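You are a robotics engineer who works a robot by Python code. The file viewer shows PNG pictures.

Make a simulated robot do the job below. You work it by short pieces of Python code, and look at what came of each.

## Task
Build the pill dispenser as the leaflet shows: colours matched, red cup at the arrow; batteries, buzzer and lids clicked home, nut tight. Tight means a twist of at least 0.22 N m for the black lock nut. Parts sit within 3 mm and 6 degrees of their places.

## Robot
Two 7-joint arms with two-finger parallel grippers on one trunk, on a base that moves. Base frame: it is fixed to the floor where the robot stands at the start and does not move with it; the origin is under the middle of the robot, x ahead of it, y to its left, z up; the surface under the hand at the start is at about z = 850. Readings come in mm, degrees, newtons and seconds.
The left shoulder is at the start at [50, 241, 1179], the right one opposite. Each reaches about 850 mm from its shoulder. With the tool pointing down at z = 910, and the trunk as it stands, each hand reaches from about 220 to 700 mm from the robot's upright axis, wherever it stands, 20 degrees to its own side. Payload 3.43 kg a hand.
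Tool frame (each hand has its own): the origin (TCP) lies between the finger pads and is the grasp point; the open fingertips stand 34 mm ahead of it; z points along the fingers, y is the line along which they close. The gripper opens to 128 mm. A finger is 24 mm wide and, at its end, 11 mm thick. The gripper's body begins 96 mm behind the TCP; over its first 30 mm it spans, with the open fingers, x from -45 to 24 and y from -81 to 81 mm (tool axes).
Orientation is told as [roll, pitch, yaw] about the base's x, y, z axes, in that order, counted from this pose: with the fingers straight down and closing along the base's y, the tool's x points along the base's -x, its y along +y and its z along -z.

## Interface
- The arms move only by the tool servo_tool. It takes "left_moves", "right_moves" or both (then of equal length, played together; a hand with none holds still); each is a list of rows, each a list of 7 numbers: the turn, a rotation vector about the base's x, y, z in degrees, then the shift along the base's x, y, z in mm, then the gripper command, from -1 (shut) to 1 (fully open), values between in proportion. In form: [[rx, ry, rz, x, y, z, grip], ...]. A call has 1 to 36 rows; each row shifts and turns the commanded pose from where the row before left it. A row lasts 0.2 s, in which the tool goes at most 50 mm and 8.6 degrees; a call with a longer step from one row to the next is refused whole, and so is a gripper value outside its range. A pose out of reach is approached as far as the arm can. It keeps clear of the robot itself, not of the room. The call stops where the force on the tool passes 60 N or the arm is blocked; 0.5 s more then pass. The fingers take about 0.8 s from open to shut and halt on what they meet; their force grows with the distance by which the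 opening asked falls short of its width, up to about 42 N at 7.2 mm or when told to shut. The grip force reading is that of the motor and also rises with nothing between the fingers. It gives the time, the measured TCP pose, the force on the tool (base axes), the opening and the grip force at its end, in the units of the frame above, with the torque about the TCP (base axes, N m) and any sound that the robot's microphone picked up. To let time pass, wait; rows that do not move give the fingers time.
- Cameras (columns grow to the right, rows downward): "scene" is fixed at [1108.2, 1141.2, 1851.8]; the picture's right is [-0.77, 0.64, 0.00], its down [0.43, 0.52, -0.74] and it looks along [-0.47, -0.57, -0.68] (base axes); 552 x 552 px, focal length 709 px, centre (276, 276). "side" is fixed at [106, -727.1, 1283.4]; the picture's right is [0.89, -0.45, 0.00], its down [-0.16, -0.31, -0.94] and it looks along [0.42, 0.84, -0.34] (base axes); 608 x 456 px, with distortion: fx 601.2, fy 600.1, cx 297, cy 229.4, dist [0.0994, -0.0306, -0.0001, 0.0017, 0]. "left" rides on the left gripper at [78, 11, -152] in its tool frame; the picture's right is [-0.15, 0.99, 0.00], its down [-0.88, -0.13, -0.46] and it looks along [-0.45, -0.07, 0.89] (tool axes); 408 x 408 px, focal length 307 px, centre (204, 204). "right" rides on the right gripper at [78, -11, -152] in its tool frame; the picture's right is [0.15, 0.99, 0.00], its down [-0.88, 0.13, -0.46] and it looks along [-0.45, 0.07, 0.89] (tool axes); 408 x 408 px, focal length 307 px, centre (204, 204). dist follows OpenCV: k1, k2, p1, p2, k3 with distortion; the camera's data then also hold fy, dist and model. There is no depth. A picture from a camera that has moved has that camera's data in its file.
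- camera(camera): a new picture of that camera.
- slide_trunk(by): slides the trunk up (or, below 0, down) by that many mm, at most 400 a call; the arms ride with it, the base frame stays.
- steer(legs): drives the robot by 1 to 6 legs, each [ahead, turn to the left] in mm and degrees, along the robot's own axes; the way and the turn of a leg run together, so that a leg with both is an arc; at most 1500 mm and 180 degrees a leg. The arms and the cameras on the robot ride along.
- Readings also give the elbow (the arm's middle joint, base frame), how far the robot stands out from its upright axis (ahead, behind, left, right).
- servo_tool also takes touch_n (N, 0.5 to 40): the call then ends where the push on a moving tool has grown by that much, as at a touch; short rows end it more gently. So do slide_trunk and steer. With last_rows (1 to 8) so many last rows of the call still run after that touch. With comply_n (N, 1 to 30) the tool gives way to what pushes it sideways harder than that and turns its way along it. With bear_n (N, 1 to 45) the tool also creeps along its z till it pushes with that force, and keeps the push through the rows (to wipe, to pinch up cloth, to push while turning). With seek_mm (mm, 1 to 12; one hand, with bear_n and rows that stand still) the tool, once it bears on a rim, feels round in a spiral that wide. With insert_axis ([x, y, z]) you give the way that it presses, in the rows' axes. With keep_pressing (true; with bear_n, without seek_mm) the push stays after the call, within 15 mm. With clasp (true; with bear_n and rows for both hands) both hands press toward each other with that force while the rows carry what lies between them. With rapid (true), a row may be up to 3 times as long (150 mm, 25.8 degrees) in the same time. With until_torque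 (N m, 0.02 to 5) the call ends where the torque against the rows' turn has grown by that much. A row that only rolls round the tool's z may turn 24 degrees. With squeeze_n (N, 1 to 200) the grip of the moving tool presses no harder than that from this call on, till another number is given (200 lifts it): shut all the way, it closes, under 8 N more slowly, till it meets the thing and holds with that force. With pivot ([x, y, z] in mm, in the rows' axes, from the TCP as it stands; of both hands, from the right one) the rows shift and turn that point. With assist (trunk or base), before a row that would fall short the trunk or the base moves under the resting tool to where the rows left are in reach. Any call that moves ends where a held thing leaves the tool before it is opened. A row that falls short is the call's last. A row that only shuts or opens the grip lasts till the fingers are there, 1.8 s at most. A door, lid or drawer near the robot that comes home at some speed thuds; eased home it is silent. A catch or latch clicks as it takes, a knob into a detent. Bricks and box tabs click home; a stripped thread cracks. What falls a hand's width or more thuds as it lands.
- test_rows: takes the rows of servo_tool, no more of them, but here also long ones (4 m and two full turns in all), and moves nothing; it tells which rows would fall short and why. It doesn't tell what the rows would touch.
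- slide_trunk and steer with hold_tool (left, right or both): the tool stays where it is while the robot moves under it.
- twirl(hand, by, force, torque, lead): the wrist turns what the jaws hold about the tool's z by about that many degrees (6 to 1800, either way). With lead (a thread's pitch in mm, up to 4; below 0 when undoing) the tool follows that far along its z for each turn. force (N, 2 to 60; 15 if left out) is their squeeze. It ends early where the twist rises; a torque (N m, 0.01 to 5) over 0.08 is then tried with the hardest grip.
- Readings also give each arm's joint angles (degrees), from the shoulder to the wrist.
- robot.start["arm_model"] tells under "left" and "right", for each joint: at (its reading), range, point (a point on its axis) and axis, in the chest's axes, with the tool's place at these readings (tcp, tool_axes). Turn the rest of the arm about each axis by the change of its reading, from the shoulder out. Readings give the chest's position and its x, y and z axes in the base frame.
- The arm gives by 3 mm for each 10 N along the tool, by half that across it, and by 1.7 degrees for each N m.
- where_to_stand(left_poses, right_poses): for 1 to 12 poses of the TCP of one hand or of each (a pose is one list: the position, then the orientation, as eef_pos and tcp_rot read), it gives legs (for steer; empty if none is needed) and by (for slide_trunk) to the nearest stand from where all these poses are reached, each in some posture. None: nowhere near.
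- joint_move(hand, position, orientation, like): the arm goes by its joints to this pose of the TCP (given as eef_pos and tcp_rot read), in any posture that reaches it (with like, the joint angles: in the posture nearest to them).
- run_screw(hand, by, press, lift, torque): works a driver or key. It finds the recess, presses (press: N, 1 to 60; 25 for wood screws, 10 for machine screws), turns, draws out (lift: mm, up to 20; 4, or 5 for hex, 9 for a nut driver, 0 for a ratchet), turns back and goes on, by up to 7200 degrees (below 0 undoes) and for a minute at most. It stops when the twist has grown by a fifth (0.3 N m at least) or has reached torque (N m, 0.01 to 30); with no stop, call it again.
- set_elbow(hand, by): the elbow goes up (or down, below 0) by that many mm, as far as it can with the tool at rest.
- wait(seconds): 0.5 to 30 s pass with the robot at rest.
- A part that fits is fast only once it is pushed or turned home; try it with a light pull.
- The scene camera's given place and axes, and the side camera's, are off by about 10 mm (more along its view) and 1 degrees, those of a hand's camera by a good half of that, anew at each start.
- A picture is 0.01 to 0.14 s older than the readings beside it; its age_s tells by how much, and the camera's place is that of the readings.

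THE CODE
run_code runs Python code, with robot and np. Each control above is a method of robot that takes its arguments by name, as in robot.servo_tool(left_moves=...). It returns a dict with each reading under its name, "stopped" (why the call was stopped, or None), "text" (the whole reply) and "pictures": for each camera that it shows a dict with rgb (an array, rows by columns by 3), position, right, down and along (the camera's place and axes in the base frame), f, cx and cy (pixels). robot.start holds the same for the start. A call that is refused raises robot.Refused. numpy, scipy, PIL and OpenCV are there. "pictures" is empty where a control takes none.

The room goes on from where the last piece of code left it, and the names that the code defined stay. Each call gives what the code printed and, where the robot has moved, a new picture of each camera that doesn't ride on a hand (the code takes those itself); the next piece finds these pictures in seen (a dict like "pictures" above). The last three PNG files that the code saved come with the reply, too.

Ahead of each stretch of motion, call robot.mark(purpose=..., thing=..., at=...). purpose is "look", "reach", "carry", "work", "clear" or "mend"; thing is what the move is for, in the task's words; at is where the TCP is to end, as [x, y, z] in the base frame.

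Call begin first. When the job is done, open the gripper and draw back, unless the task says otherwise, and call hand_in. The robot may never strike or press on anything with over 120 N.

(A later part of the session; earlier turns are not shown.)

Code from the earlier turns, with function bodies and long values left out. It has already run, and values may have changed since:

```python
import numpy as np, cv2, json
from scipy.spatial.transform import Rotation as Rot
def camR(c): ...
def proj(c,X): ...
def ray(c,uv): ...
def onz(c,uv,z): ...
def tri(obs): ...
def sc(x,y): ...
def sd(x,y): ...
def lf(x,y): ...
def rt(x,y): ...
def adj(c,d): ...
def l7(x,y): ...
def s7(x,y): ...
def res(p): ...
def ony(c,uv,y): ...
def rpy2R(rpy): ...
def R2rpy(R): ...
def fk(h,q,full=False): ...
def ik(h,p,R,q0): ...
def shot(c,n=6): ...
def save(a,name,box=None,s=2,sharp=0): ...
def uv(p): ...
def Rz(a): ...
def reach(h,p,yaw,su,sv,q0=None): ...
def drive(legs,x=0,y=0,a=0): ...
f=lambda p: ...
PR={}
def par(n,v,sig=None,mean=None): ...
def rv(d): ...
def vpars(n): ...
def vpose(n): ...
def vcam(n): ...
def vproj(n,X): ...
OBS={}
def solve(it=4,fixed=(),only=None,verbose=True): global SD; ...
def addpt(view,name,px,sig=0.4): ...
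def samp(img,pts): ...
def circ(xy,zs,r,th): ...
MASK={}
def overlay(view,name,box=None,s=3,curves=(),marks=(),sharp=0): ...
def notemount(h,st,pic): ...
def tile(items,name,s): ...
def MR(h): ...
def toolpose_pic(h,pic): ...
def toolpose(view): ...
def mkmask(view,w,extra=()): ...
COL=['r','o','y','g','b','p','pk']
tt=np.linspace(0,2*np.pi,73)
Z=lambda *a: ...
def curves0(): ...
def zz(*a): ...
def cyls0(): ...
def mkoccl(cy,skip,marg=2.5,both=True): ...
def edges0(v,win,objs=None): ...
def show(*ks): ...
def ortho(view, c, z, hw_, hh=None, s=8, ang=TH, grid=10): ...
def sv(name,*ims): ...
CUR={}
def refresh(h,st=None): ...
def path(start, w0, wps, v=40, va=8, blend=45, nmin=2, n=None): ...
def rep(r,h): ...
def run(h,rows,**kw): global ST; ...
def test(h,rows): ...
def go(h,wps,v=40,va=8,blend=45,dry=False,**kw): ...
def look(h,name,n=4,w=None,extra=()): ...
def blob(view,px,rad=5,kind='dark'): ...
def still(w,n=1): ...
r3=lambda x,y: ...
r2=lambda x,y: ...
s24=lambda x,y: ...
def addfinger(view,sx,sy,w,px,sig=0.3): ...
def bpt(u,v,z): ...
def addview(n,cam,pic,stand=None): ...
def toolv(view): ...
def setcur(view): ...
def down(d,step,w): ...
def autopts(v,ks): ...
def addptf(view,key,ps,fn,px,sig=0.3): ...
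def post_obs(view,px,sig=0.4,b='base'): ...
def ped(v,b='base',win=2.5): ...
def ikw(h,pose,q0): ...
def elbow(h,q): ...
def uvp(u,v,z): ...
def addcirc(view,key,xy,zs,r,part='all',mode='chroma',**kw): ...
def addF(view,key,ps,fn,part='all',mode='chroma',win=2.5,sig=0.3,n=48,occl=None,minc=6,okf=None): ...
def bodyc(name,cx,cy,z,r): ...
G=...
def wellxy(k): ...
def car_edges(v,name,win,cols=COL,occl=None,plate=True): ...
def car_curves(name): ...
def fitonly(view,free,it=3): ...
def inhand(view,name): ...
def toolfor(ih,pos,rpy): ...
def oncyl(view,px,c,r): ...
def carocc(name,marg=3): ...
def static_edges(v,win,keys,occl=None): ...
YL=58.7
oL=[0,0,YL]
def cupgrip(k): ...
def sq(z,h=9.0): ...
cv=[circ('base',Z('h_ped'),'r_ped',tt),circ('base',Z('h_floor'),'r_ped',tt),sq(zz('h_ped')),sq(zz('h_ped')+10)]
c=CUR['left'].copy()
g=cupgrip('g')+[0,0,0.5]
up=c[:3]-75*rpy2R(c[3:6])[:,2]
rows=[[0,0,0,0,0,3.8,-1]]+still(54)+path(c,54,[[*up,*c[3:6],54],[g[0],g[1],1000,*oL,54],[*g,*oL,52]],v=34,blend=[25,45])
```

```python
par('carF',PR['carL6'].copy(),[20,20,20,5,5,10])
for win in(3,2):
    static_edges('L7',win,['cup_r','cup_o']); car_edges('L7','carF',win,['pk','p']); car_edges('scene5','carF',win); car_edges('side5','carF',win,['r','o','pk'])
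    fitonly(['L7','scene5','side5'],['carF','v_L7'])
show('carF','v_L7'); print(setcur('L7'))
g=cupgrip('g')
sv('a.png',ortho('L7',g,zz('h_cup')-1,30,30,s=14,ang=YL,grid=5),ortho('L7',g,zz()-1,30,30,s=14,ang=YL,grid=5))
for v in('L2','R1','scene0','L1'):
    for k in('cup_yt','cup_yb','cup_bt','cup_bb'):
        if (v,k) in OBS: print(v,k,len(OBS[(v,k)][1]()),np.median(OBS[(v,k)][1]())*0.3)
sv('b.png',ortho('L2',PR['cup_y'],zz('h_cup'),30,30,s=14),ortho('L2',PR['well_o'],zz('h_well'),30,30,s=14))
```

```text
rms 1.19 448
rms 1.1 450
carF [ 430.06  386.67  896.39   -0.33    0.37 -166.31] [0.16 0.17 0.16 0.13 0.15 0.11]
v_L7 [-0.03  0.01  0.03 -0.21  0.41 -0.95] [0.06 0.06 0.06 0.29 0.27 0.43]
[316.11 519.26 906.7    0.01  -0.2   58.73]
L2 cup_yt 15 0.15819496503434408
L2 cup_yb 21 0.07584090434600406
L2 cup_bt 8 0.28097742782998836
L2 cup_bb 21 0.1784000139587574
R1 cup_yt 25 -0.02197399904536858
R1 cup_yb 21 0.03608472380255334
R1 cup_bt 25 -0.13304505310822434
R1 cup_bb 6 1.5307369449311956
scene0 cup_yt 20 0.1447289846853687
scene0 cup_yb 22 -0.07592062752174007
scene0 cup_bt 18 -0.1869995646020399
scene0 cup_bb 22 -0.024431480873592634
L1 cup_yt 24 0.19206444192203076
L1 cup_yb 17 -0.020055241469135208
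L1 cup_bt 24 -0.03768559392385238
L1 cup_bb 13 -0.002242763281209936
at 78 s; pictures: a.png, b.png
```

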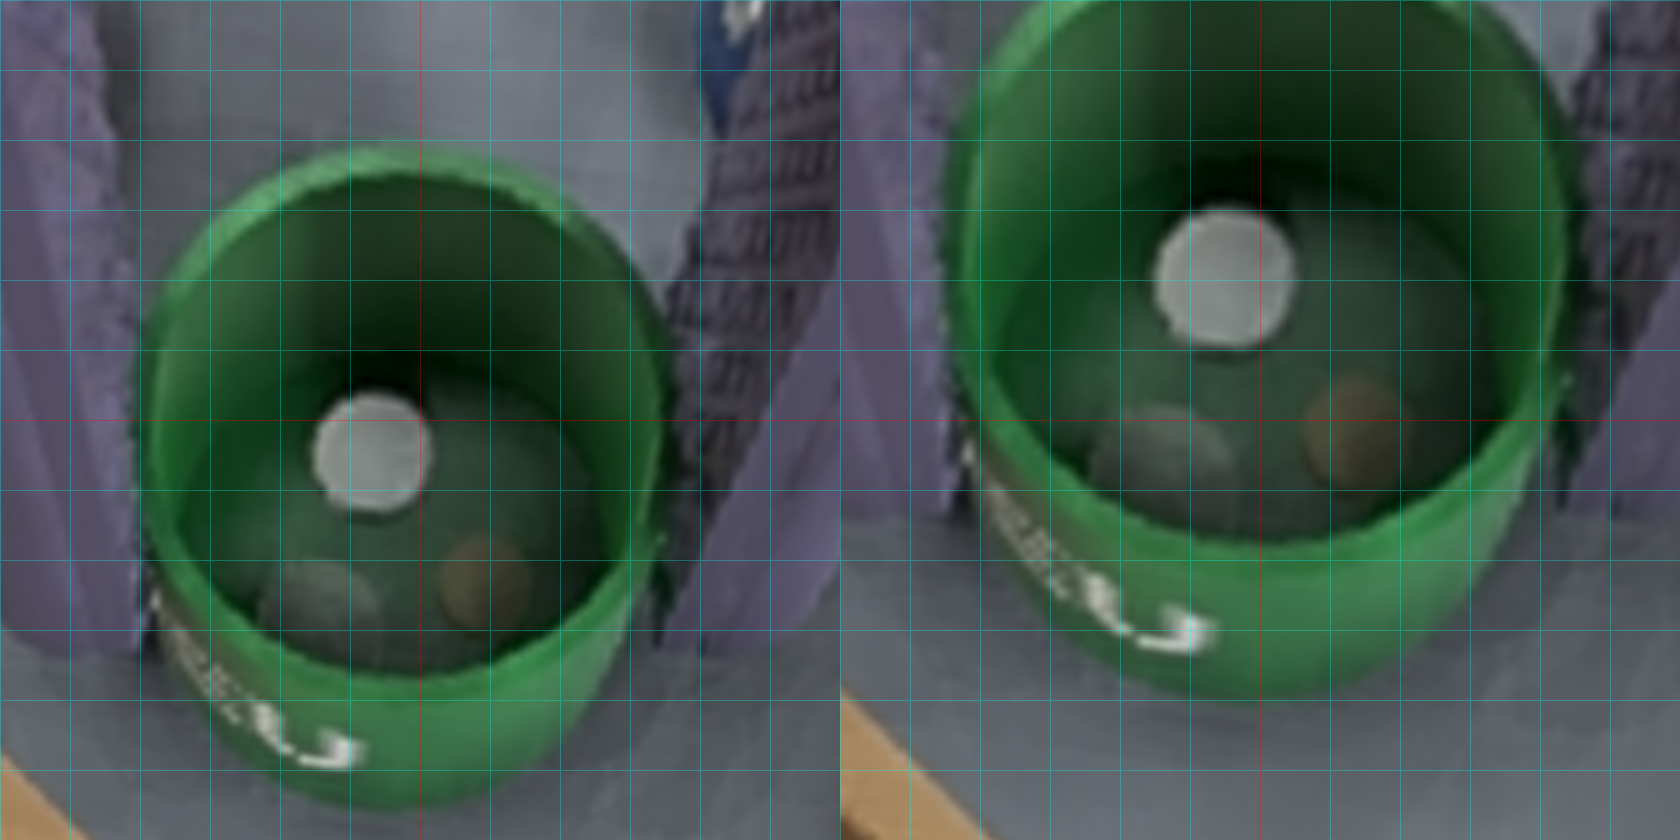

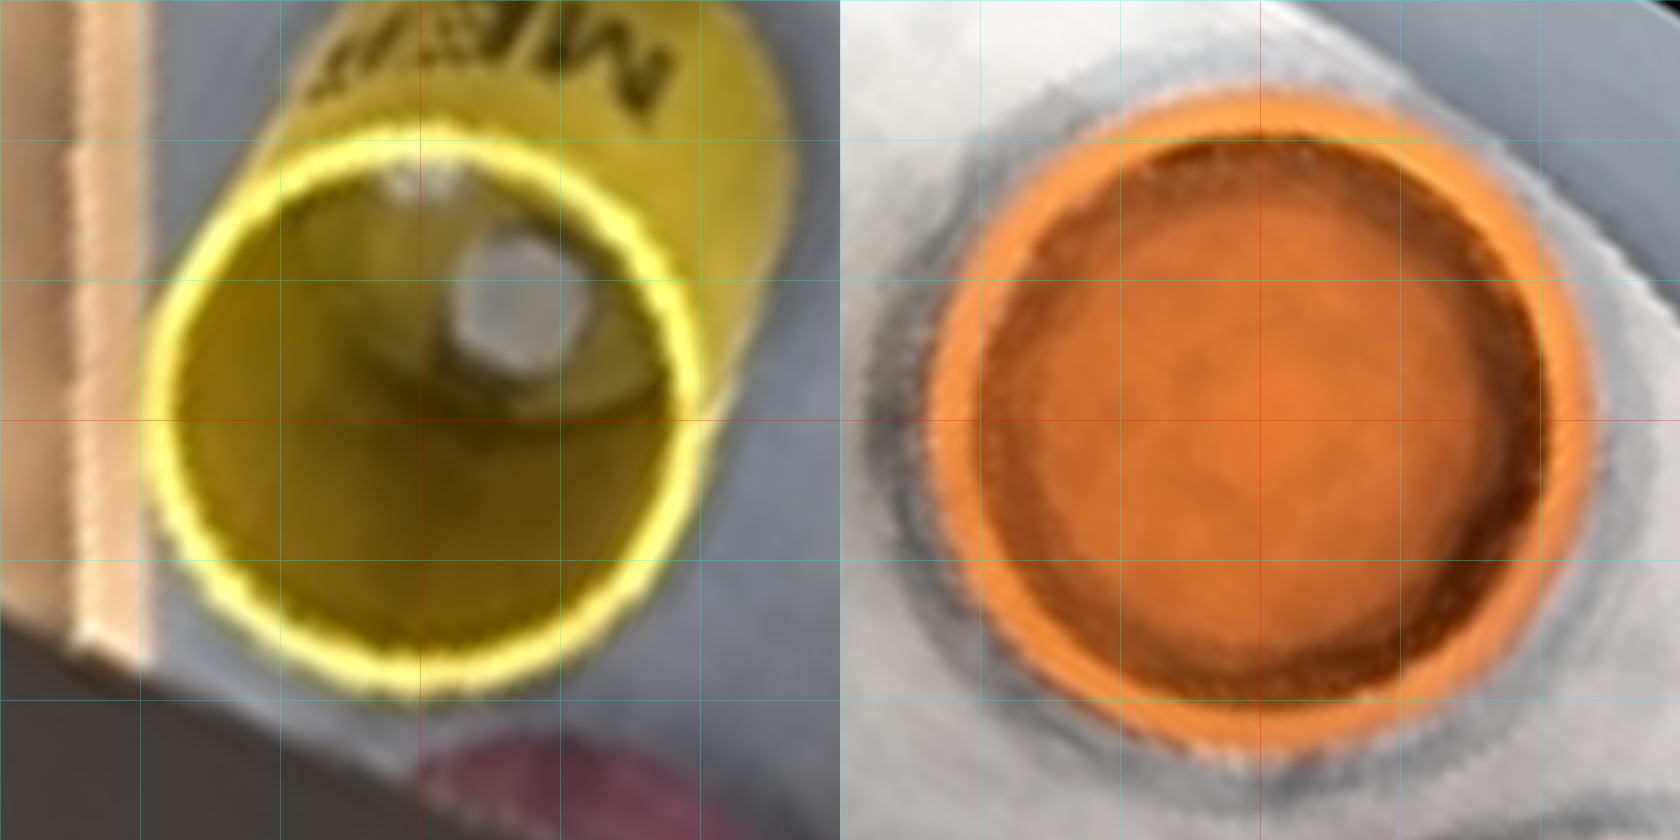

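```python
def bodypt(name,x,y,z):
    b=PR[name]; return Rot.from_euler('xyz',b[3:],degrees=True).as_matrix()@[x,y,z]+b[:3]
def fit_held(view,name,kind):
    # upright round part between the fingers; origin at its top centre
    R,p=toolv(view); r_,h_=(20.0,30.0) if kind=='cup' else (G['rl']-0.1,10.0)
    z0=zz('h_cup')-0.4 if kind=='cup' else zz('h_lid')
    c0=p+R[:,2]*(z0-p[2])/R[2,2]
    par(name,[*c0,0,0,0],[5,5,0.4,0.02,0.02,0.02]); MK=MASK[view].copy()
    OBS[(view,name+'mid')]=([name],lambda:np.array([(PR[name][:3]-p)@R[:,1]/0.3]),1.0)
    for win in(5,3,2):
        addF(view,name+'t',[name],bodyc(name,0,0,0,r_),'far',win=win,n=72); addF(view,name+'b',[name],bodyc(name,0,0,-h_,r_),'near',win=win,n=72)
        fx=[n for n in PR if n!=name]; solve(2,fixed=set(fx),only=lambda k:k[0]==view and isinstance(k[1],str) and k[1].startswith(name),verbose=False)
    ih=inhand(view,name); res=[(k[1],len(OBS[k][1]()),np.round(np.median(OBS[k][1]())*0.3,2)) for k in OBS if k[0]==view and isinstance(k[1],str) and k[1].startswith(name)]
    print('in hand',ih[1],res); return ih
PLACED={}; CARN='carF'
def car_cyls(name):
    d={'hub':(PR[name][:2].copy(),G['rh'],PR[name][2],PR[name][2]+G['hh'])}
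    for k in COL:
        c=bodypt(name,*wellxy(k),0); d['w'+k]=(c[:2],G['rw'],c[2],c[2]+G['hw'])
        if k in PLACED: d['c'+k]=(c[:2],22.2 if PLACED[k]=='lid' else 20.3,c[2]+G['hw']+2,c[2]+38)
    return d
def fit_car(view,name,held=None,others=()):
    par(name,PR[CARN].copy(),[4,4,1.5,0.25,0.25,1.5])
    for win in(5,3,2):
        cy=car_cyls(name)
        if held is not None: cy['held']=held
        for v in[view,*others]:
            for k in COL:
                oc=mkoccl({a:b for a,b in cy.items() if a!='w'+k},[],1.2,False); ob=mkoccl({a:b for a,b in cy.items() if a not in('w'+k,'hub')},[],1.0,True)
                addF(v,name+k+'t',[name],bodyc(name,*wellxy(k),G['hw'],G['rw']),'far',win=win,occl=ob); addF(v,name+k+'b',[name],bodyc(name,*wellxy(k),G['hp'],G['rw']),'near',win=win,occl=oc)
        fx=[n for n in PR if n!=name]; solve(2,fixed=set(fx),only=lambda k:isinstance(k[1],str) and k[1].startswith(name),verbose=win==2)
    print(name,PR[name])
NL=[7]
def newlook(h,extra=()):
    NL[0]+=1; v=h[0].upper()+'x%d'%NL[0]; look(h,v,extra=extra); return v
def cup_carry(k,ih):
    c=CUR['left'].copy(); top=bodypt(CARN,*wellxy(k),G['hw']+30+5)
    T=toolfor(ih,top,[0,0,0]); T[5]=c[5]; T[:2]=top[:2]-(rpy2R(T[3:])@ih[1])[:2]
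    robot.mark(purpose='carry',thing=NAME[k]+' cup',at=[float(T[0]),float(T[1]),float(T[2]-12)])
    zt=T[2]+36; wps=[[c[0],c[1],zt,*T[3:],0]]
    a=c[:2]; b=T[:2]; o=PR['base']; t=np.clip((o-a)@(b-a)/((b-a)@(b-a)),0,1); q=a+t*(b-a); dist=np.linalg.norm(q-o)
    if dist<55: wps.append([*(o+(q-o)/dist*66),zt+2,*T[3:],0])
    wps+=[[T[0],T[1],zt,*T[3:],0],[*T,0]]
    rows=path(c,0,wps,v=34,blend=[30]+[40]*(len(wps)-3)+[20])
    Pp=c[:3]+np.cumsum(np.array(rows)[:,3:6],0); print('post dist',np.linalg.norm(Pp[:,:2]-o,axis=1).min().round(1),len(rows),test('left',rows))
    return rows
NAME=dict(r='red',o='orange',y='yellow',g='green',b='blue',p='purple',pk='pink')
ihc=fit_held('L7','hold_g','cup')
overlay('L7','a.png',(150,125,260,235),9,[bodyc('hold_g',0,0,0,20)(tt),bodyc('hold_g',0,0,-30,20)(tt)])
rows=cup_carry('g',ihc)
c=CUR['left']; Pp=c[:3]+np.cumsum(np.array(rows)[:,3:6],0); print(np.c_[Pp[:,:2],np.linalg.norm(Pp[:,:2]-PR['base'],axis=1),Pp[:,2]-ihc[1][2]-30])
```

```text
in hand [ 0.93  0.1  18.47] [('hold_gmid', 1, np.float64(0.1)), ('hold_gt', 22, np.float64(0.13)), ('hold_gb', 21, np.float64(0.16))]
post dist 58.6 13 every row is in reach
[[316.11 519.26 175.57 869.85]
 [316.11 519.26 175.57 895.98]
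 [316.85 518.87 174.8  927.86]
 [335.71 508.99 155.22 948.55]
 [363.95 494.19 126.94 949.58]
 [392.24 479.37 100.8  949.94]
 [420.52 464.55  79.04 950.31]
 [448.45 449.1   65.42 950.63]
 [472.01 427.72  58.67 950.52]
 [487.57 399.99  58.62 949.81]
 [498.41 373.91  68.9  939.78]
 [499.04 372.4   69.8  920.34]
 [499.04 372.4   69.8  912.97]]
at 78 s; pictures: scene, side, a.png
```

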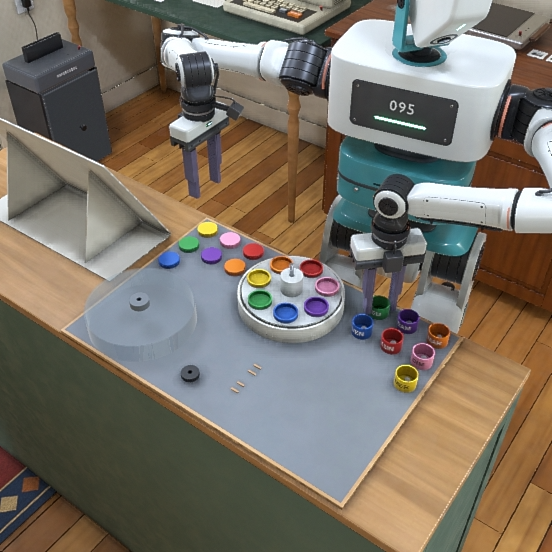

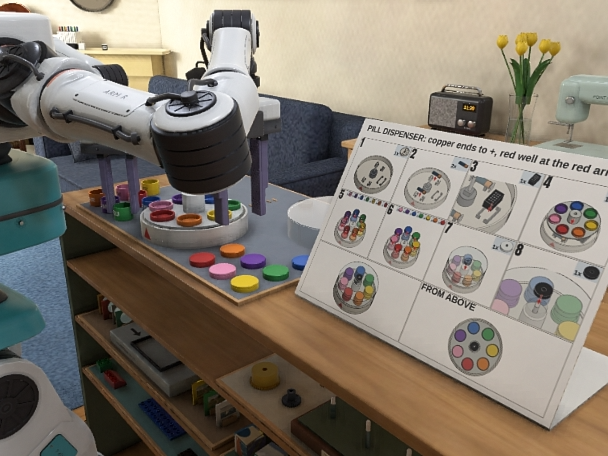

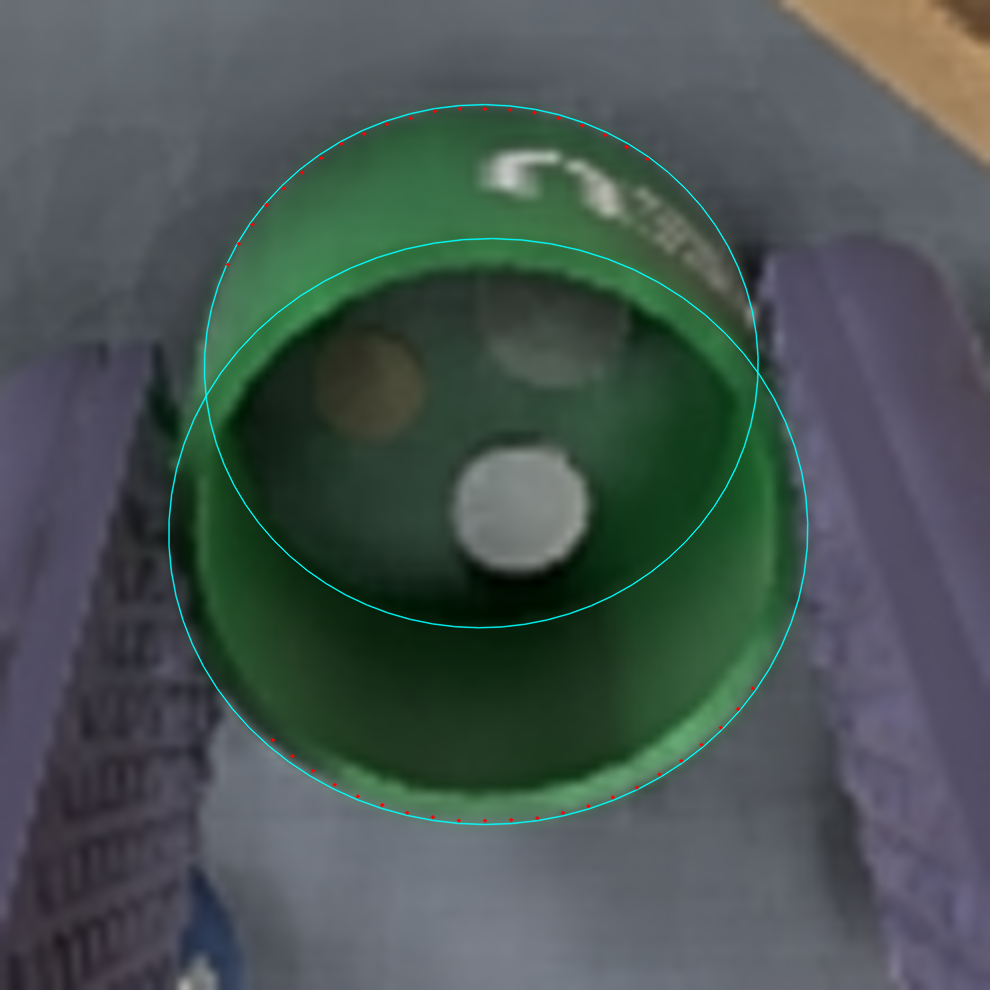

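```python
def cup_check(k,ih):
    v=newlook('left'); R,p=toolv(v); top=p+R@ih[1]; ax=(R@ih[0])[:,2]; bot=top-30*ax
    n='car_'+v; fit_car(v,n,held=(top[:2],21,bot[2],top[2]))
    w=bodypt(n,*wellxy(k),G['hw']); d=w-bot; print('well - cup bottom',d,'cup tilt',np.degrees(ax[:2])); setcur(v)
    par('hc_'+v,[*top,*Rot.from_matrix(R@ih[0]).as_euler('xyz',degrees=True)])
    overlay(v,'a.png',None,3,car_curves(n)+[bodyc('hc_'+v,0,0,0,20)(tt),bodyc('hc_'+v,0,0,-30,20)(tt)])
    return d,v,n
r=run('left',rows)
d,v,n=cup_check('g',ihc)
```

```text
left t 80.8 cam-tcp [499.61 374.25 962.71  -0.06  -0.22  58.71] read [500.5, 374.1, 962.9] [0.0, -0.1, 58.7] F [0.0, 0.5, 0.0] T [0.05, -0.02, -0.02] w 38.5 16.4 q [95.8, -17.6, -96.2, 53.7, -81.0, 87.0, -74.7]
  >> left joints allow a turn about the tool's z of: [90.0, -30.0]
rms 1.72 122
car_Lx8 [ 430.26  386.57  895.29    0.14    0.27 -166.33]
well - cup bottom [-0.27 -1.62 -7.22] cup tilt [-0.07  0.03]
at 81 s; pictures: scene, side, a.png
```

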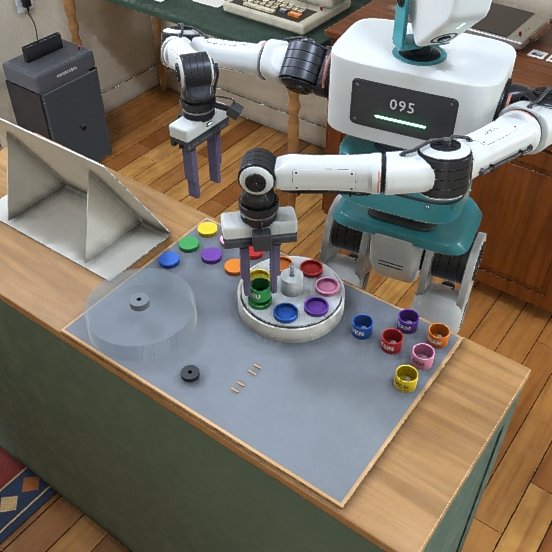

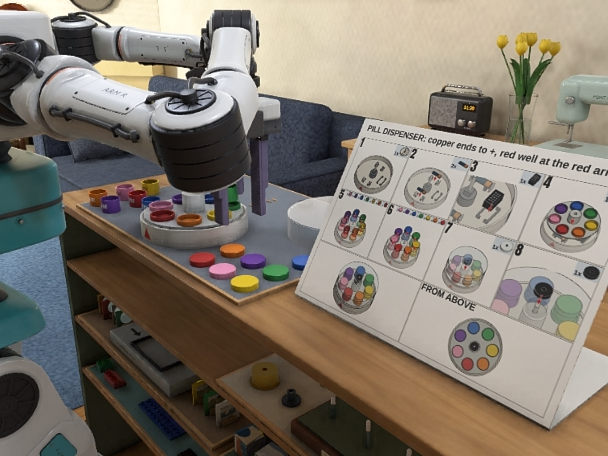

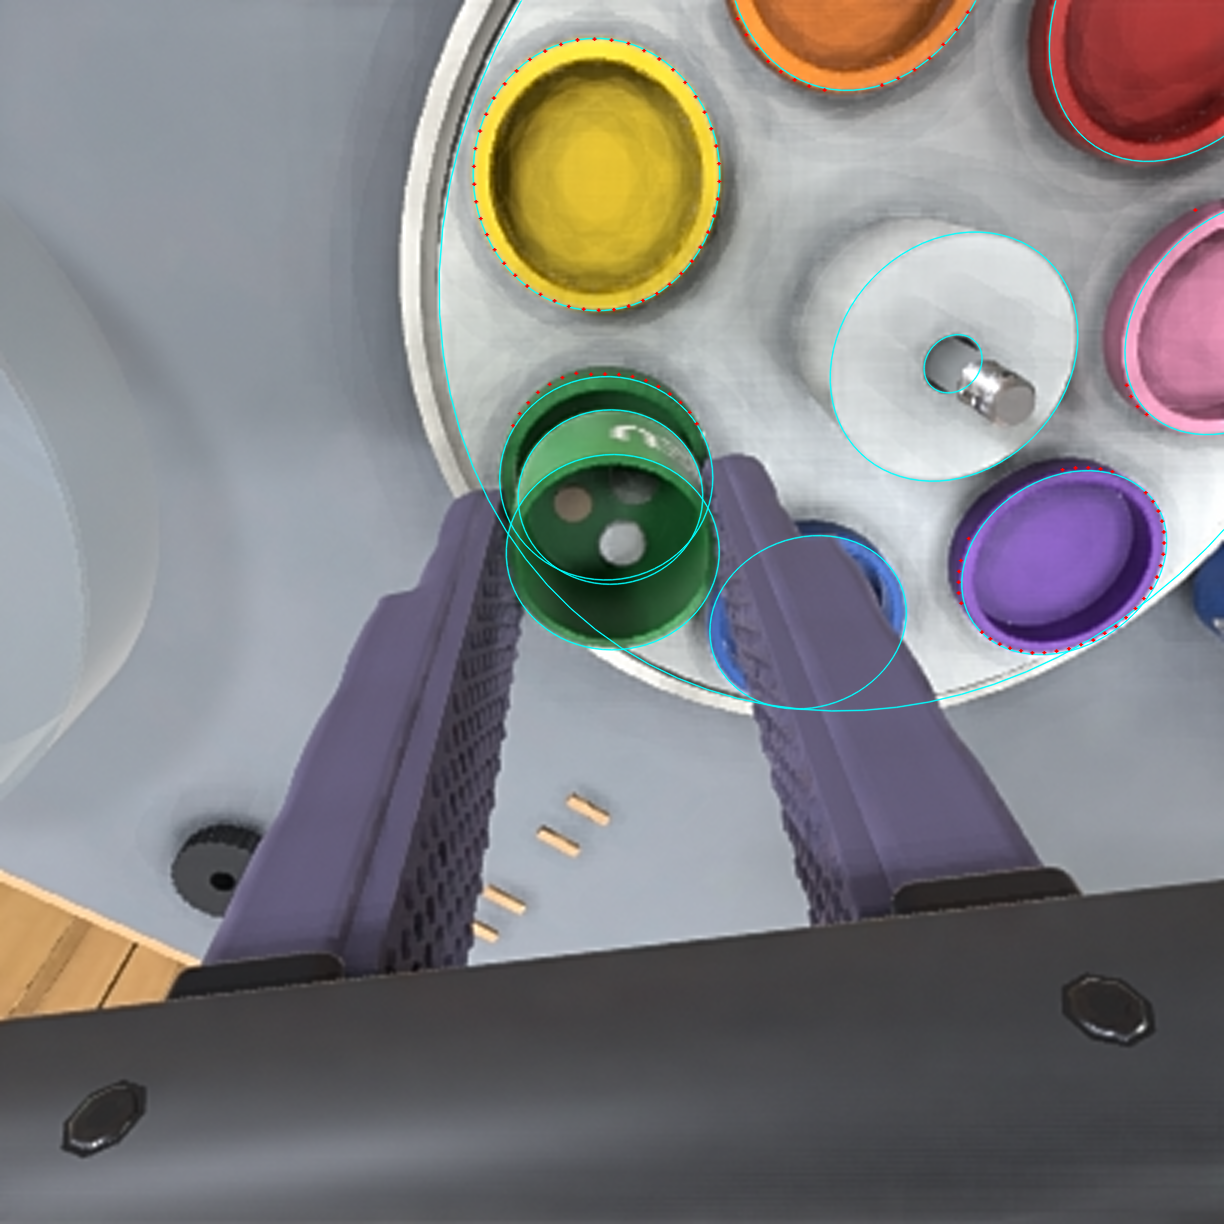

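```python
def cup_insert(k,d,ih,n):
    z0=CUR['left'][2]; dz=min(0,d[2]+3.5)
    rows=[[0,0,0,float(d[0]*0.6),float(d[1]*0.6),float(dz*0.4),-1],[0,0,0,float(d[0]*0.4),float(d[1]*0.4),float(dz*0.6),-1]]+down(17,2.2,0)
    r=run('left',rows,touch_n=4)
    d2,v,n=cup_check(k,ih); print('sunk into the well by',d2[2].round(1)); return d2,v,n
d2,v,n=cup_insert('g',d,ihc,n)
```

```text
left t 83.5 cam-tcp [498.52 372.82 945.43  -0.05  -0.16  58.69] read [499.8, 371.7, 944.5] [0.0, -0.1, 58.7] F [0.0, 0.8, 1.0] T [0.04, 0.0, 0.0] w 38.5 15.4 q [92.8, -17.9, -94.3, 53.5, -84.9, 87.5, -74.3]
  >> left joints allow a turn about the tool's z of: [90.0, -20.0] | stopped in row 10 (left hand): the force on the tool changed by as much as was asked; the commanded pose now lies on the row's line, as far along as the tool got
rms 1.86 131
car_Lx9 [ 429.69  387.05  895.38   -0.35    0.48 -166.27]
well - cup bottom [ 0.27  0.3  10.11] cup tilt [-0.03  0.07]
sunk into the well by 10.1
at 83 s; pictures: scene, side, a.png
```

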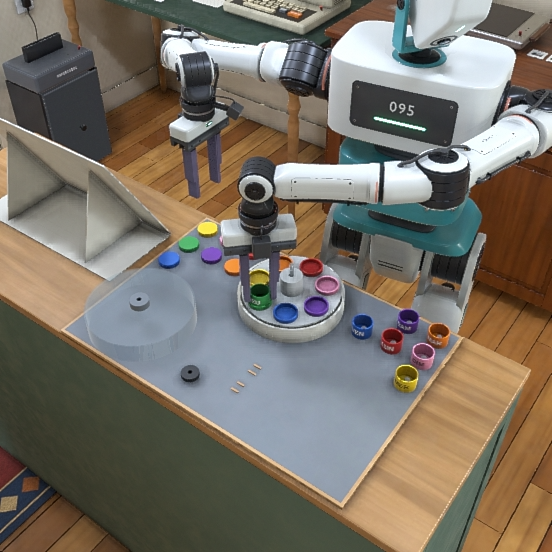

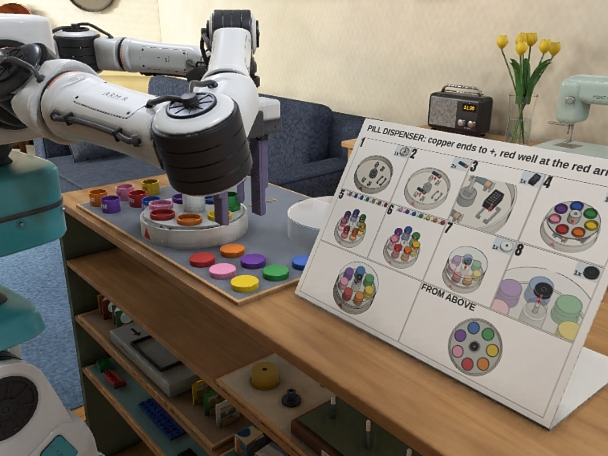

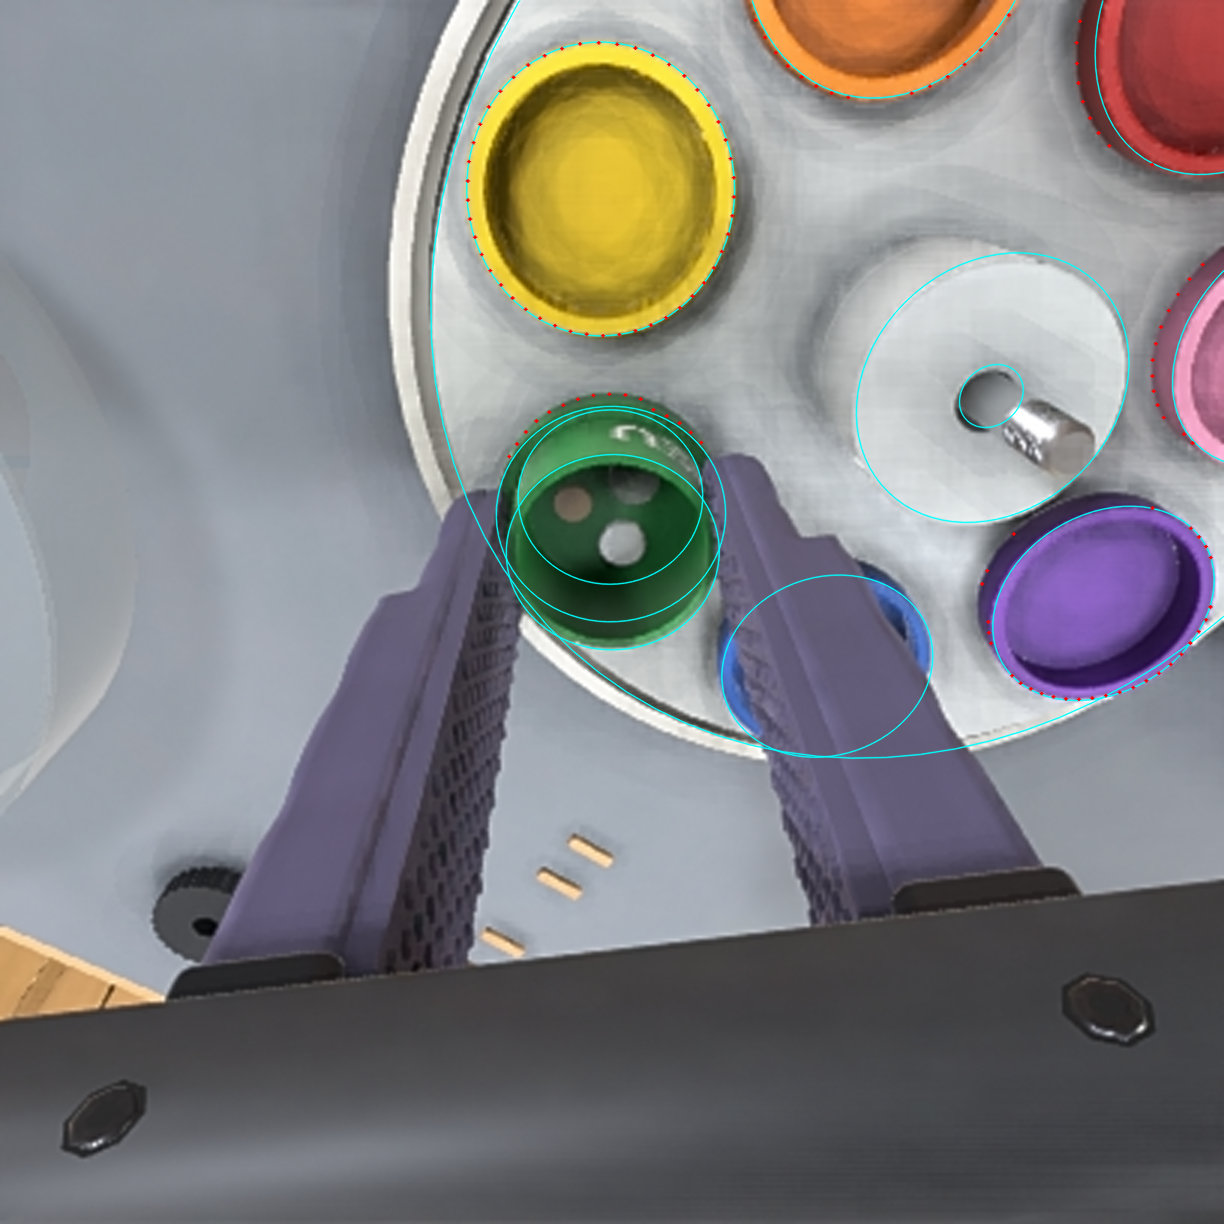

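```python
def linedist(a,b,o):
    t=np.clip((o-a)@(b-a)/((b-a)@(b-a)),0,1); return np.linalg.norm(a+t*(b-a)-o)
def clearance(c,rows,below,rad):
    # least gap to the post top of a disc of radius rad that hangs 'below' under the TCP
    Pp=np.vstack([c[:3],c[:3]+np.cumsum(np.array(rows)[:,3:6],0)]); Pp=np.vstack([np.linspace(a,b,6) for a,b in zip(Pp[:-1],Pp[1:])])
    dr=np.linalg.norm(Pp[:,:2]-PR['base'],axis=1)-rad-4; dz=Pp[:,2]-below-zz('h_post'); return np.maximum(dr,dz).min().round(1)
def cup_pick(k):
    c=CUR['left'].copy(); g=cupgrip(k)+[0,0,0.5]
    robot.mark(purpose='reach',thing=NAME[k]+' cup',at=[float(x) for x in g])
    zt=1022 if linedist(c[:2],g[:2],PR['base'])<58 else 988
    rows=still(49)+path(c,49,[[c[0],c[1],zt,*oL,50],[g[0],g[1],zt-5,*oL,53],[*g,*oL,52]],v=38,blend=[24,50])+still(0)
    cl=clearance(c,rows,34,39); t=test('left',rows); print('clear',cl,t); assert cl>8 and 'every row' in t
    r=run('left',rows,squeeze_n=18); assert 37<r['left_grip_width']<41
    v=newlook('left'); return fit_held(v,'hold_'+k,'cup')
def cup_carry(k,ih):
    c=CUR['left'].copy(); top=bodypt(CARN,*wellxy(k),G['hw']+30+3.5)
    T=np.r_[0,0,0,oL]; T=T.astype(float); T[:3]=top-rpy2R(oL)@ih[1]
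    robot.mark(purpose='carry',thing=NAME[k]+' cup',at=[float(T[0]),float(T[1]),float(T[2]-14)])
    zt=1033 if linedist(c[:2],T[:2],PR['base'])<52 else 996
    rows=path(c,0,[[c[0],c[1],zt-5,*oL,0],[T[0],T[1],zt,*oL,0],[*T,0]],v=36,blend=[45,20])
    cl=clearance(c,rows,49,34); t=test('left',rows); print('clear',cl,t); assert cl>8 and 'every row' in t
    r=run('left',rows); return cup_check(k,ih)
def cup_insert(k,d,ih,n):
    dz=min(0,d[2]+3.0)
    rows=[[0,0,0,float(d[0]*0.6),float(d[1]*0.6),float(dz*0.4),-1],[0,0,0,float(d[0]*0.4),float(d[1]*0.4),float(dz*0.6),-1]]+down(20,2.5,0)
    r=run('left',rows,touch_n=4)
    d2,v,n=cup_check(k,ih); print('sunk into the well by',d2[2].round(1)); return d2,v,n
PLACED['g']='cup'
ihc=cup_pick('y')
d,v,n=cup_carry('y',ihc)
```

```text
clear 18.4 every row is in reach
left t 84.8 cam-tcp [500.25 372.21 953.91  -0.1   -0.07  58.65] read [499.5, 371.5, 955.0] [0.0, 0.0, 58.7] F [-0.2, 0.6, 0.8] T [0.0, -0.01, 0.03] w 48.8 0.1 q [92.2, -17.9, -91.8, 53.3, -87.0, 89.3, -74.4]
  >> left hand out of reach, approached as far as the arm can: row 2 (row 2: the arm would meet the robot's body; short by 3.0 mm and 0.0 degrees) | left joints allow a turn about the tool's z of: [90.0, 0.0]
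Traceback (most recent call last):
  File "code60", line 30, in <module>
    ihc=cup_pick('y')
  File "code60", line 14, in cup_pick
    r=run('left',rows,squeeze_n=18); assert 37<r['left_grip_width']<41
                                            ^^^^^^^^^^^^^^^^^^^^^^^^^^
AssertionError
at 85 s; pictures: scene, side
```

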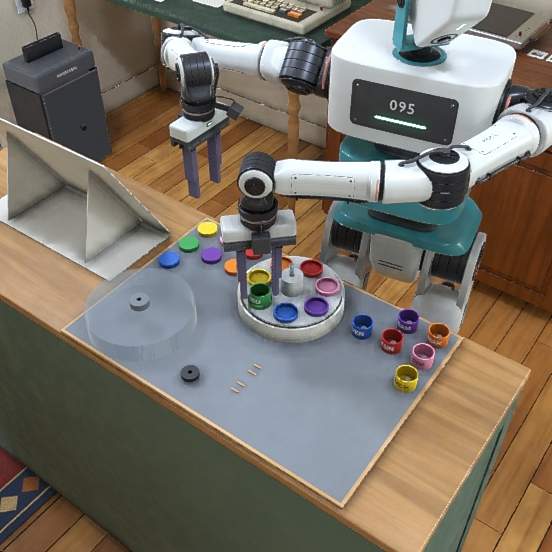

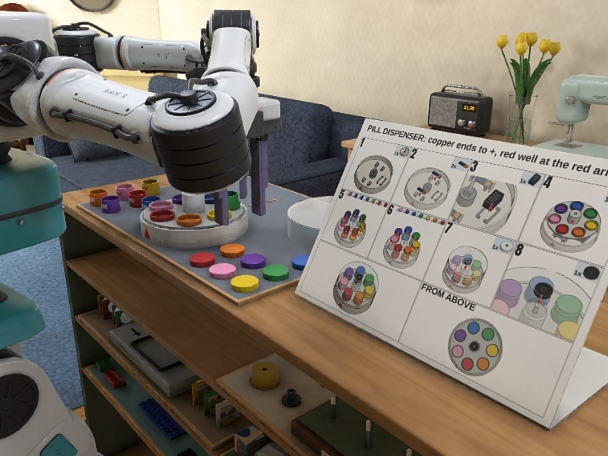

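```python
oL=[0,10,120]; RL=rpy2R(oL)
def cupgrip(k): return np.r_[PR['cup_'+k],zz('h_cup')-6.5]-27.5*RL[:,2]
for k in COL:
    g=cupgrip(k); w=bodypt(CARN,*wellxy(k),G['hw']+20-6.5)-27.5*RL[:,2]
    print(k,[ikw('left',[*p,*oL],(95,0,-98,70,-80,85,-20))[0].round() for p in(g,w,w+[0,0,85])])
c=refresh('left').copy(); g=cupgrip('y'); dd=np.array([np.cos(np.radians(130)),np.sin(np.radians(130))])
rows=path(c,49,[[*(c[:2]+2.4*dd),c[2]+16,-3.8,1.3,58.7,49],[*(c[:2]+12*dd),995,-4,4,68,50],[g[0],g[1],983,*oL,53],[*g,*oL,52]],v=36,blend=[8,20,45])+still(0)
print(clearance(c,rows,34,39),test('left',rows),len(rows))
Pp=c[:3]+np.cumsum(np.array(rows)[:,3:6],0); print(np.c_[Pp,np.array(rows)[:,:3]])
```

```text
r [array([  92.,   40., -100.,  111.,  -89.,   72.,  -14.]), array([ 96.,   5., -95., 106., -89.,  75.,  17.]), array([105.,   5., -88., 104., -77.,  80.,  15.])]
o [array([  93.,   58., -101.,  125.,  -90.,   72.,  -18.]), array([ 96.,  -6., -95.,  92., -87.,  75.,  13.]), array([105.,  -6., -88.,  89., -77.,  81.,  11.])]
y [array([ 92.,  41., -99.,  94., -84.,  74., -33.]), array([ 95., -11., -95.,  75., -84.,  75.,   1.]), array([103., -11., -89.,  72., -77.,  82.,  -1.])]
g [array([ 92.,  34., -99., 123., -94.,  72.,   5.]), array([ 94.,  -8., -95.,  68., -82.,  76.,  -9.]), array([102.,  -8., -90.,  65., -77.,  84., -10.])]
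b [array([ 92.,  30., -99., 109., -90.,  72.,  -6.]), array([ 94.,   3., -95.,  78., -83.,  76., -10.]), array([102.,   3., -90.,  75., -77.,  84., -11.])]
p [array([  93.,   47., -101.,  125.,  -93.,   72.,   -6.]), array([ 95.,  13., -96.,  95., -85.,  75.,  -3.]), array([103.,  13., -90.,  93., -76.,  83.,  -4.])]
pk [array([  93.,   50., -100.,  110.,  -87.,   73.,  -25.]), array([ 96.,  14., -95., 108., -88.,  75.,   9.]), array([104.,  14., -89., 105., -77.,  81.,   7.])]
15.3 every row is in reach 15
[[499.06 373.63 965.6   -2.22  -1.71   0.2 ]
 [494.84 378.85 985.24  -2.35  -0.1    5.64]
 [486.49 402.61 994.14  -1.29   0.74   7.28]
 [476.91 436.22 992.78  -0.54   0.62   5.87]
 [467.33 469.83 991.41  -0.6    0.56   5.87]
 [457.75 503.44 990.05  -0.65   0.49   5.86]
 [448.17 537.04 988.68  -0.7    0.42   5.86]
 [438.59 570.65 987.32  -0.74   0.35   5.85]
 [429.01 604.26 985.95  -0.77   0.27   5.85]
 [419.44 637.86 984.42  -0.8    0.19   5.84]
 [410.71 668.47 971.97  -0.74   0.1    5.31]
 [408.27 677.03 939.16  -0.21   0.01   1.49]
 [408.27 677.03 917.64   0.     0.     0.  ]
 [408.27 677.03 909.57   0.     0.     0.  ]
 [408.27 677.03 909.57   0.     0.     0.  ]]
at 85 s; pictures: scene, side
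```

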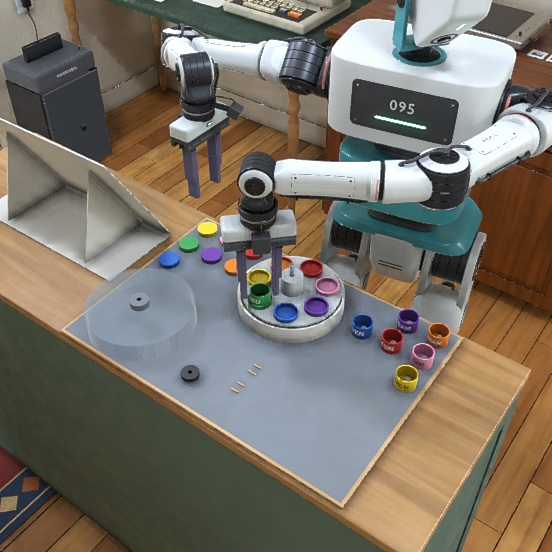

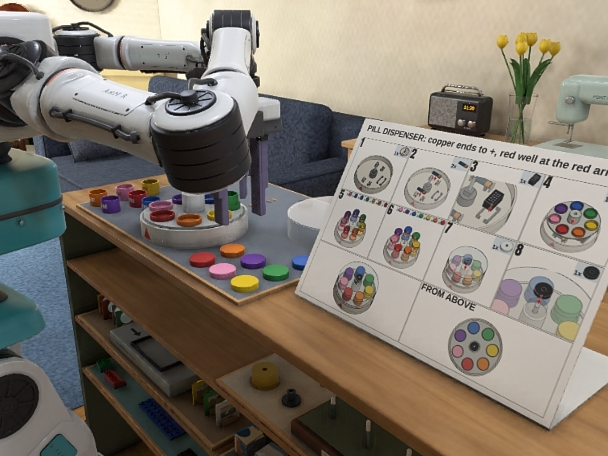

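```python
g=cupgrip('y')-[0,0,1]
rows=path(c,49,[[*(c[:2]+2.4*dd),c[2]+16,-3.8,1.3,58.7,49],[*(c[:2]+12*dd),995,-4,4,68,50],[g[0],g[1],983,*oL,53],[*g,*oL,52]],v=36,blend=[8,20,45])+still(0)
robot.mark(purpose='reach',thing='yellow cup',at=[float(x) for x in g])
r=run('left',rows,squeeze_n=18); assert 37<r['left_grip_width']<41
v=newlook('left'); ihc=fit_held(v,'hold_y','cup')
overlay(v,'a.png',None,3,[bodyc('hold_y',0,0,0,20)(tt),bodyc('hold_y',0,0,-30,20)(tt)])
print(Rot.from_matrix(ihc[0]).as_euler('xyz',degrees=True))
```

```text
left t 89.2 cam-tcp [408.79 677.46 910.     0.09   9.95 119.74] read [408.7, 676.4, 907.6] [0.1, 10.0, 119.8] F [-0.2, -0.3, 0.2] T [0.0, 0.01, -0.02] w 39.1 15.9 q [84.8, 41.4, -90.4, 93.6, -88.7, 78.0, -32.8]
  >> left joints allow a turn about the tool's z of: [140.0, -200.0]
in hand [ 1.68  0.12 21.8 ] [('hold_ymid', 1, np.float64(0.12)), ('hold_yt', 21, np.float64(-0.12)), ('hold_yb', 18, np.float64(-0.14))]
[-171.29   -4.83  -60.64]
at 89 s; pictures: scene, side, a.png
```

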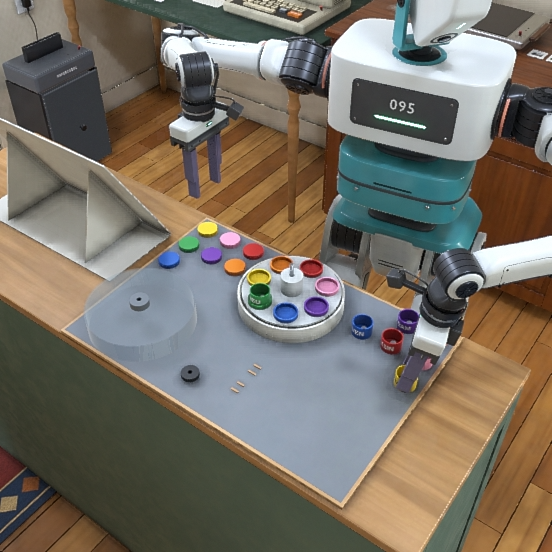

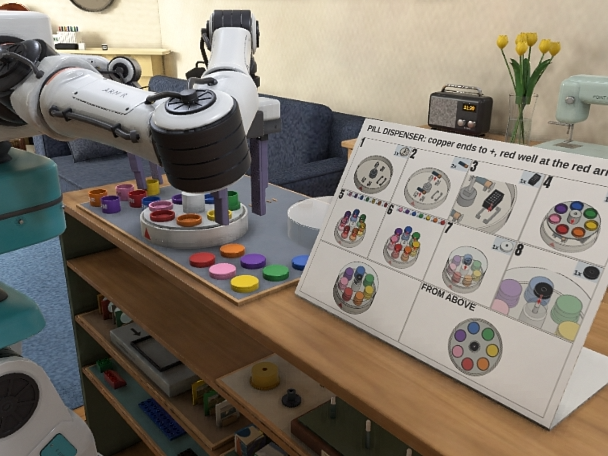

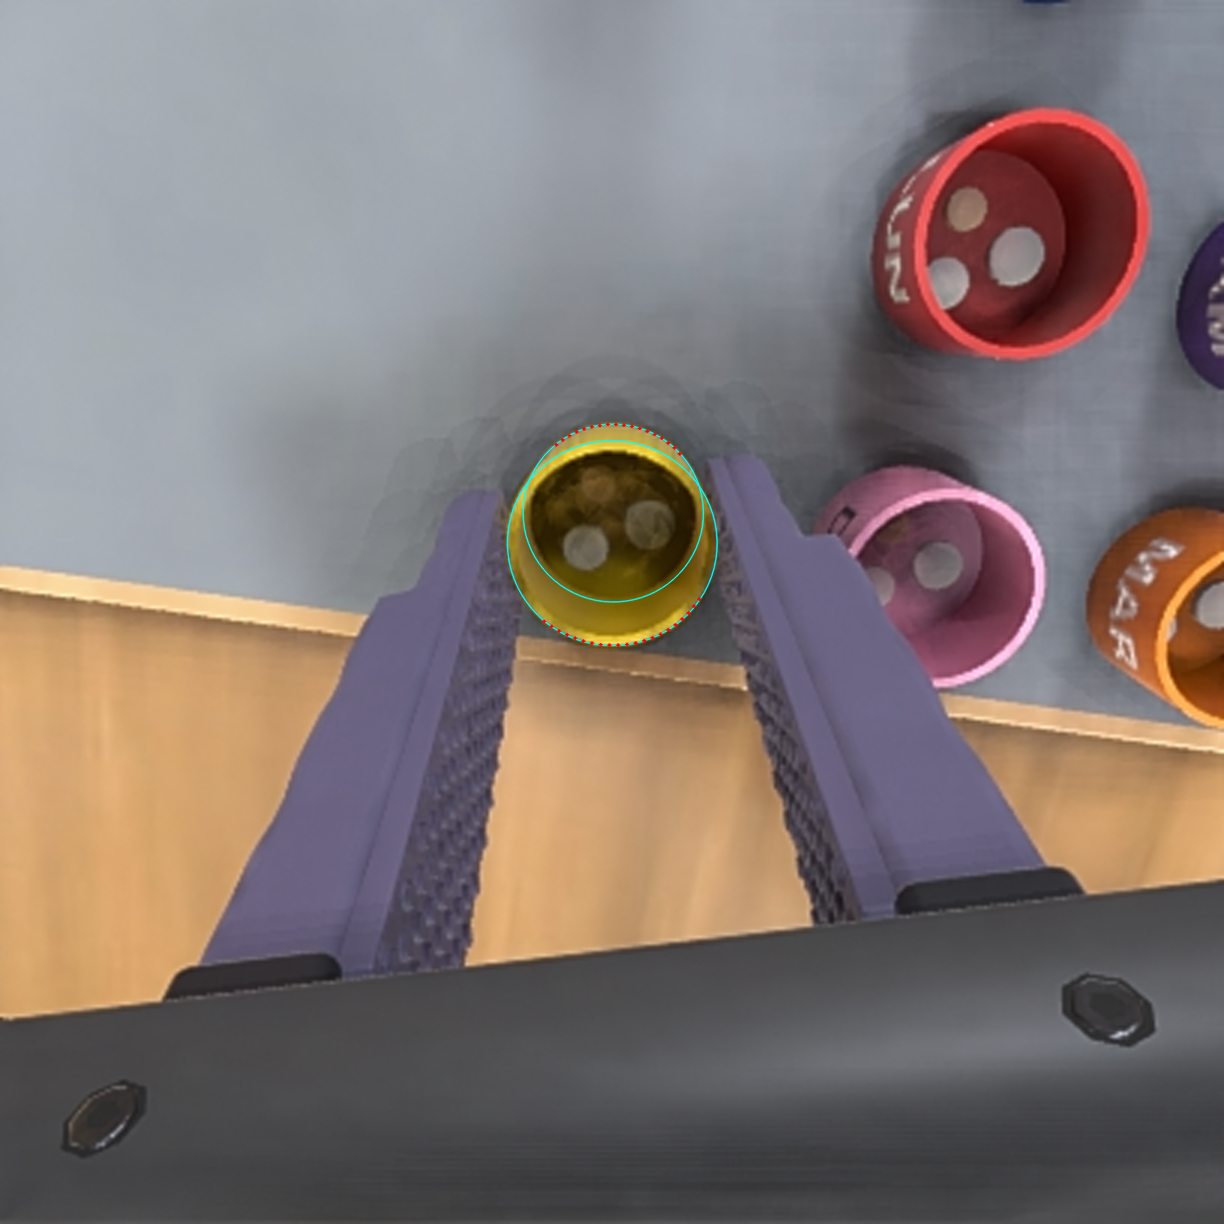

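```python
def refine_view(v,keys):
    if keys:
        for win in(4,2):
            static_edges(v,win,keys)
            if any(k[0]==v for k in OBS):
                solve(2,fixed={n for n in PR if n!='v_'+v},only=lambda k:k[0]==v and isinstance(k[1],str) and k[1][:3] in('cup','lid'),verbose=False) if any(k[0]==v and k[1][:3] in('cup','lid') for k in OBS) else None
    print(v,PR['v_'+v],setcur(v))
def cup_pick(k):
    c=CUR['left'].copy(); g=cupgrip(k)-[0,0,0.5]
    robot.mark(purpose='reach',thing=NAME[k]+' cup',at=[float(x) for x in g])
    zt=1024 if linedist(c[:2],g[:2],PR['base'])<58 else 990
    rows=still(49)+path(c,49,[[c[0],c[1],zt,*oL,50],[g[0],g[1],zt-5,*oL,53],[*g,*oL,52]],v=38,blend=[24,50])+still(0)
    cl=clearance(c,rows,36,41); t=test('left',rows); print('clear',cl,t); assert cl>8 and 'every row' in t
    r=run('left',rows,squeeze_n=18); assert 37<r['left_grip_width']<41
    v=newlook('left'); refine_view(v,['cup_'+j for j in COL if j not in PLACED and j!=k]); return fit_held(v,'hold_'+k,'cup')
def cup_carry(k,ih):
    c=CUR['left'].copy(); top=bodypt(CARN,*wellxy(k),G['hw']+30+3.5)
    T=np.r_[0,0,0,oL].astype(float); T[:3]=top-rpy2R(oL)@ih[1]
    robot.mark(purpose='carry',thing=NAME[k]+' cup',at=[float(T[0]),float(T[1]),float(T[2]-14)])
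    zt=1036 if linedist(c[:2],T[:2],PR['base'])<56 else 998
    rows=path(c,0,[[c[0],c[1],zt-5,*oL,0],[T[0],T[1],zt,*oL,0],[*T,0]],v=36,blend=[45,20])
    cl=clearance(c,rows,52,36); t=test('left',rows); print('clear',cl,t); assert cl>8 and 'every row' in t
    r=run('left',rows); return cup_check(k,ih)
refine_view(v,['cup_'+j for j in COL if j not in PLACED and j!='y']); ihc=fit_held(v,'hold_y','cup')
d,v,n=cup_carry('y',ihc)
```

```text
Lx10 [ 0.01 -0.04  0.01  0.34  0.58 -0.61] [408.43 677.69 910.73   0.06   9.97 119.71]
in hand [ 1.41  0.13 22.37] [('hold_ymid', 1, np.float64(0.13)), ('hold_yt', 21, np.float64(-0.19)), ('hold_yb', 17, np.float64(-0.27))]
clear 13.5 every row is in reach
left t 93.1 cam-tcp [457.45 327.48 963.35  -0.12  10.05 120.18] read [457.8, 327.9, 962.5] [0.0, 10.1, 120.3] F [-0.6, 0.3, -0.2] T [0.01, 0.0, 0.0] w 39.2 15.8 q [93.8, -10.4, -91.5, 75.2, -86.2, 78.8, 1.7]
  >> left joints allow a turn about the tool's z of: [170.0, -170.0]
rms 1.45 37
car_Lx11 [ 430.41  386.34  894.34   -0.24    0.37 -166.58]
well - cup bottom [ 1.29  0.45 -6.06] cup tilt [-0.2  -0.02]
at 93 s; pictures: scene, side, a.png
```

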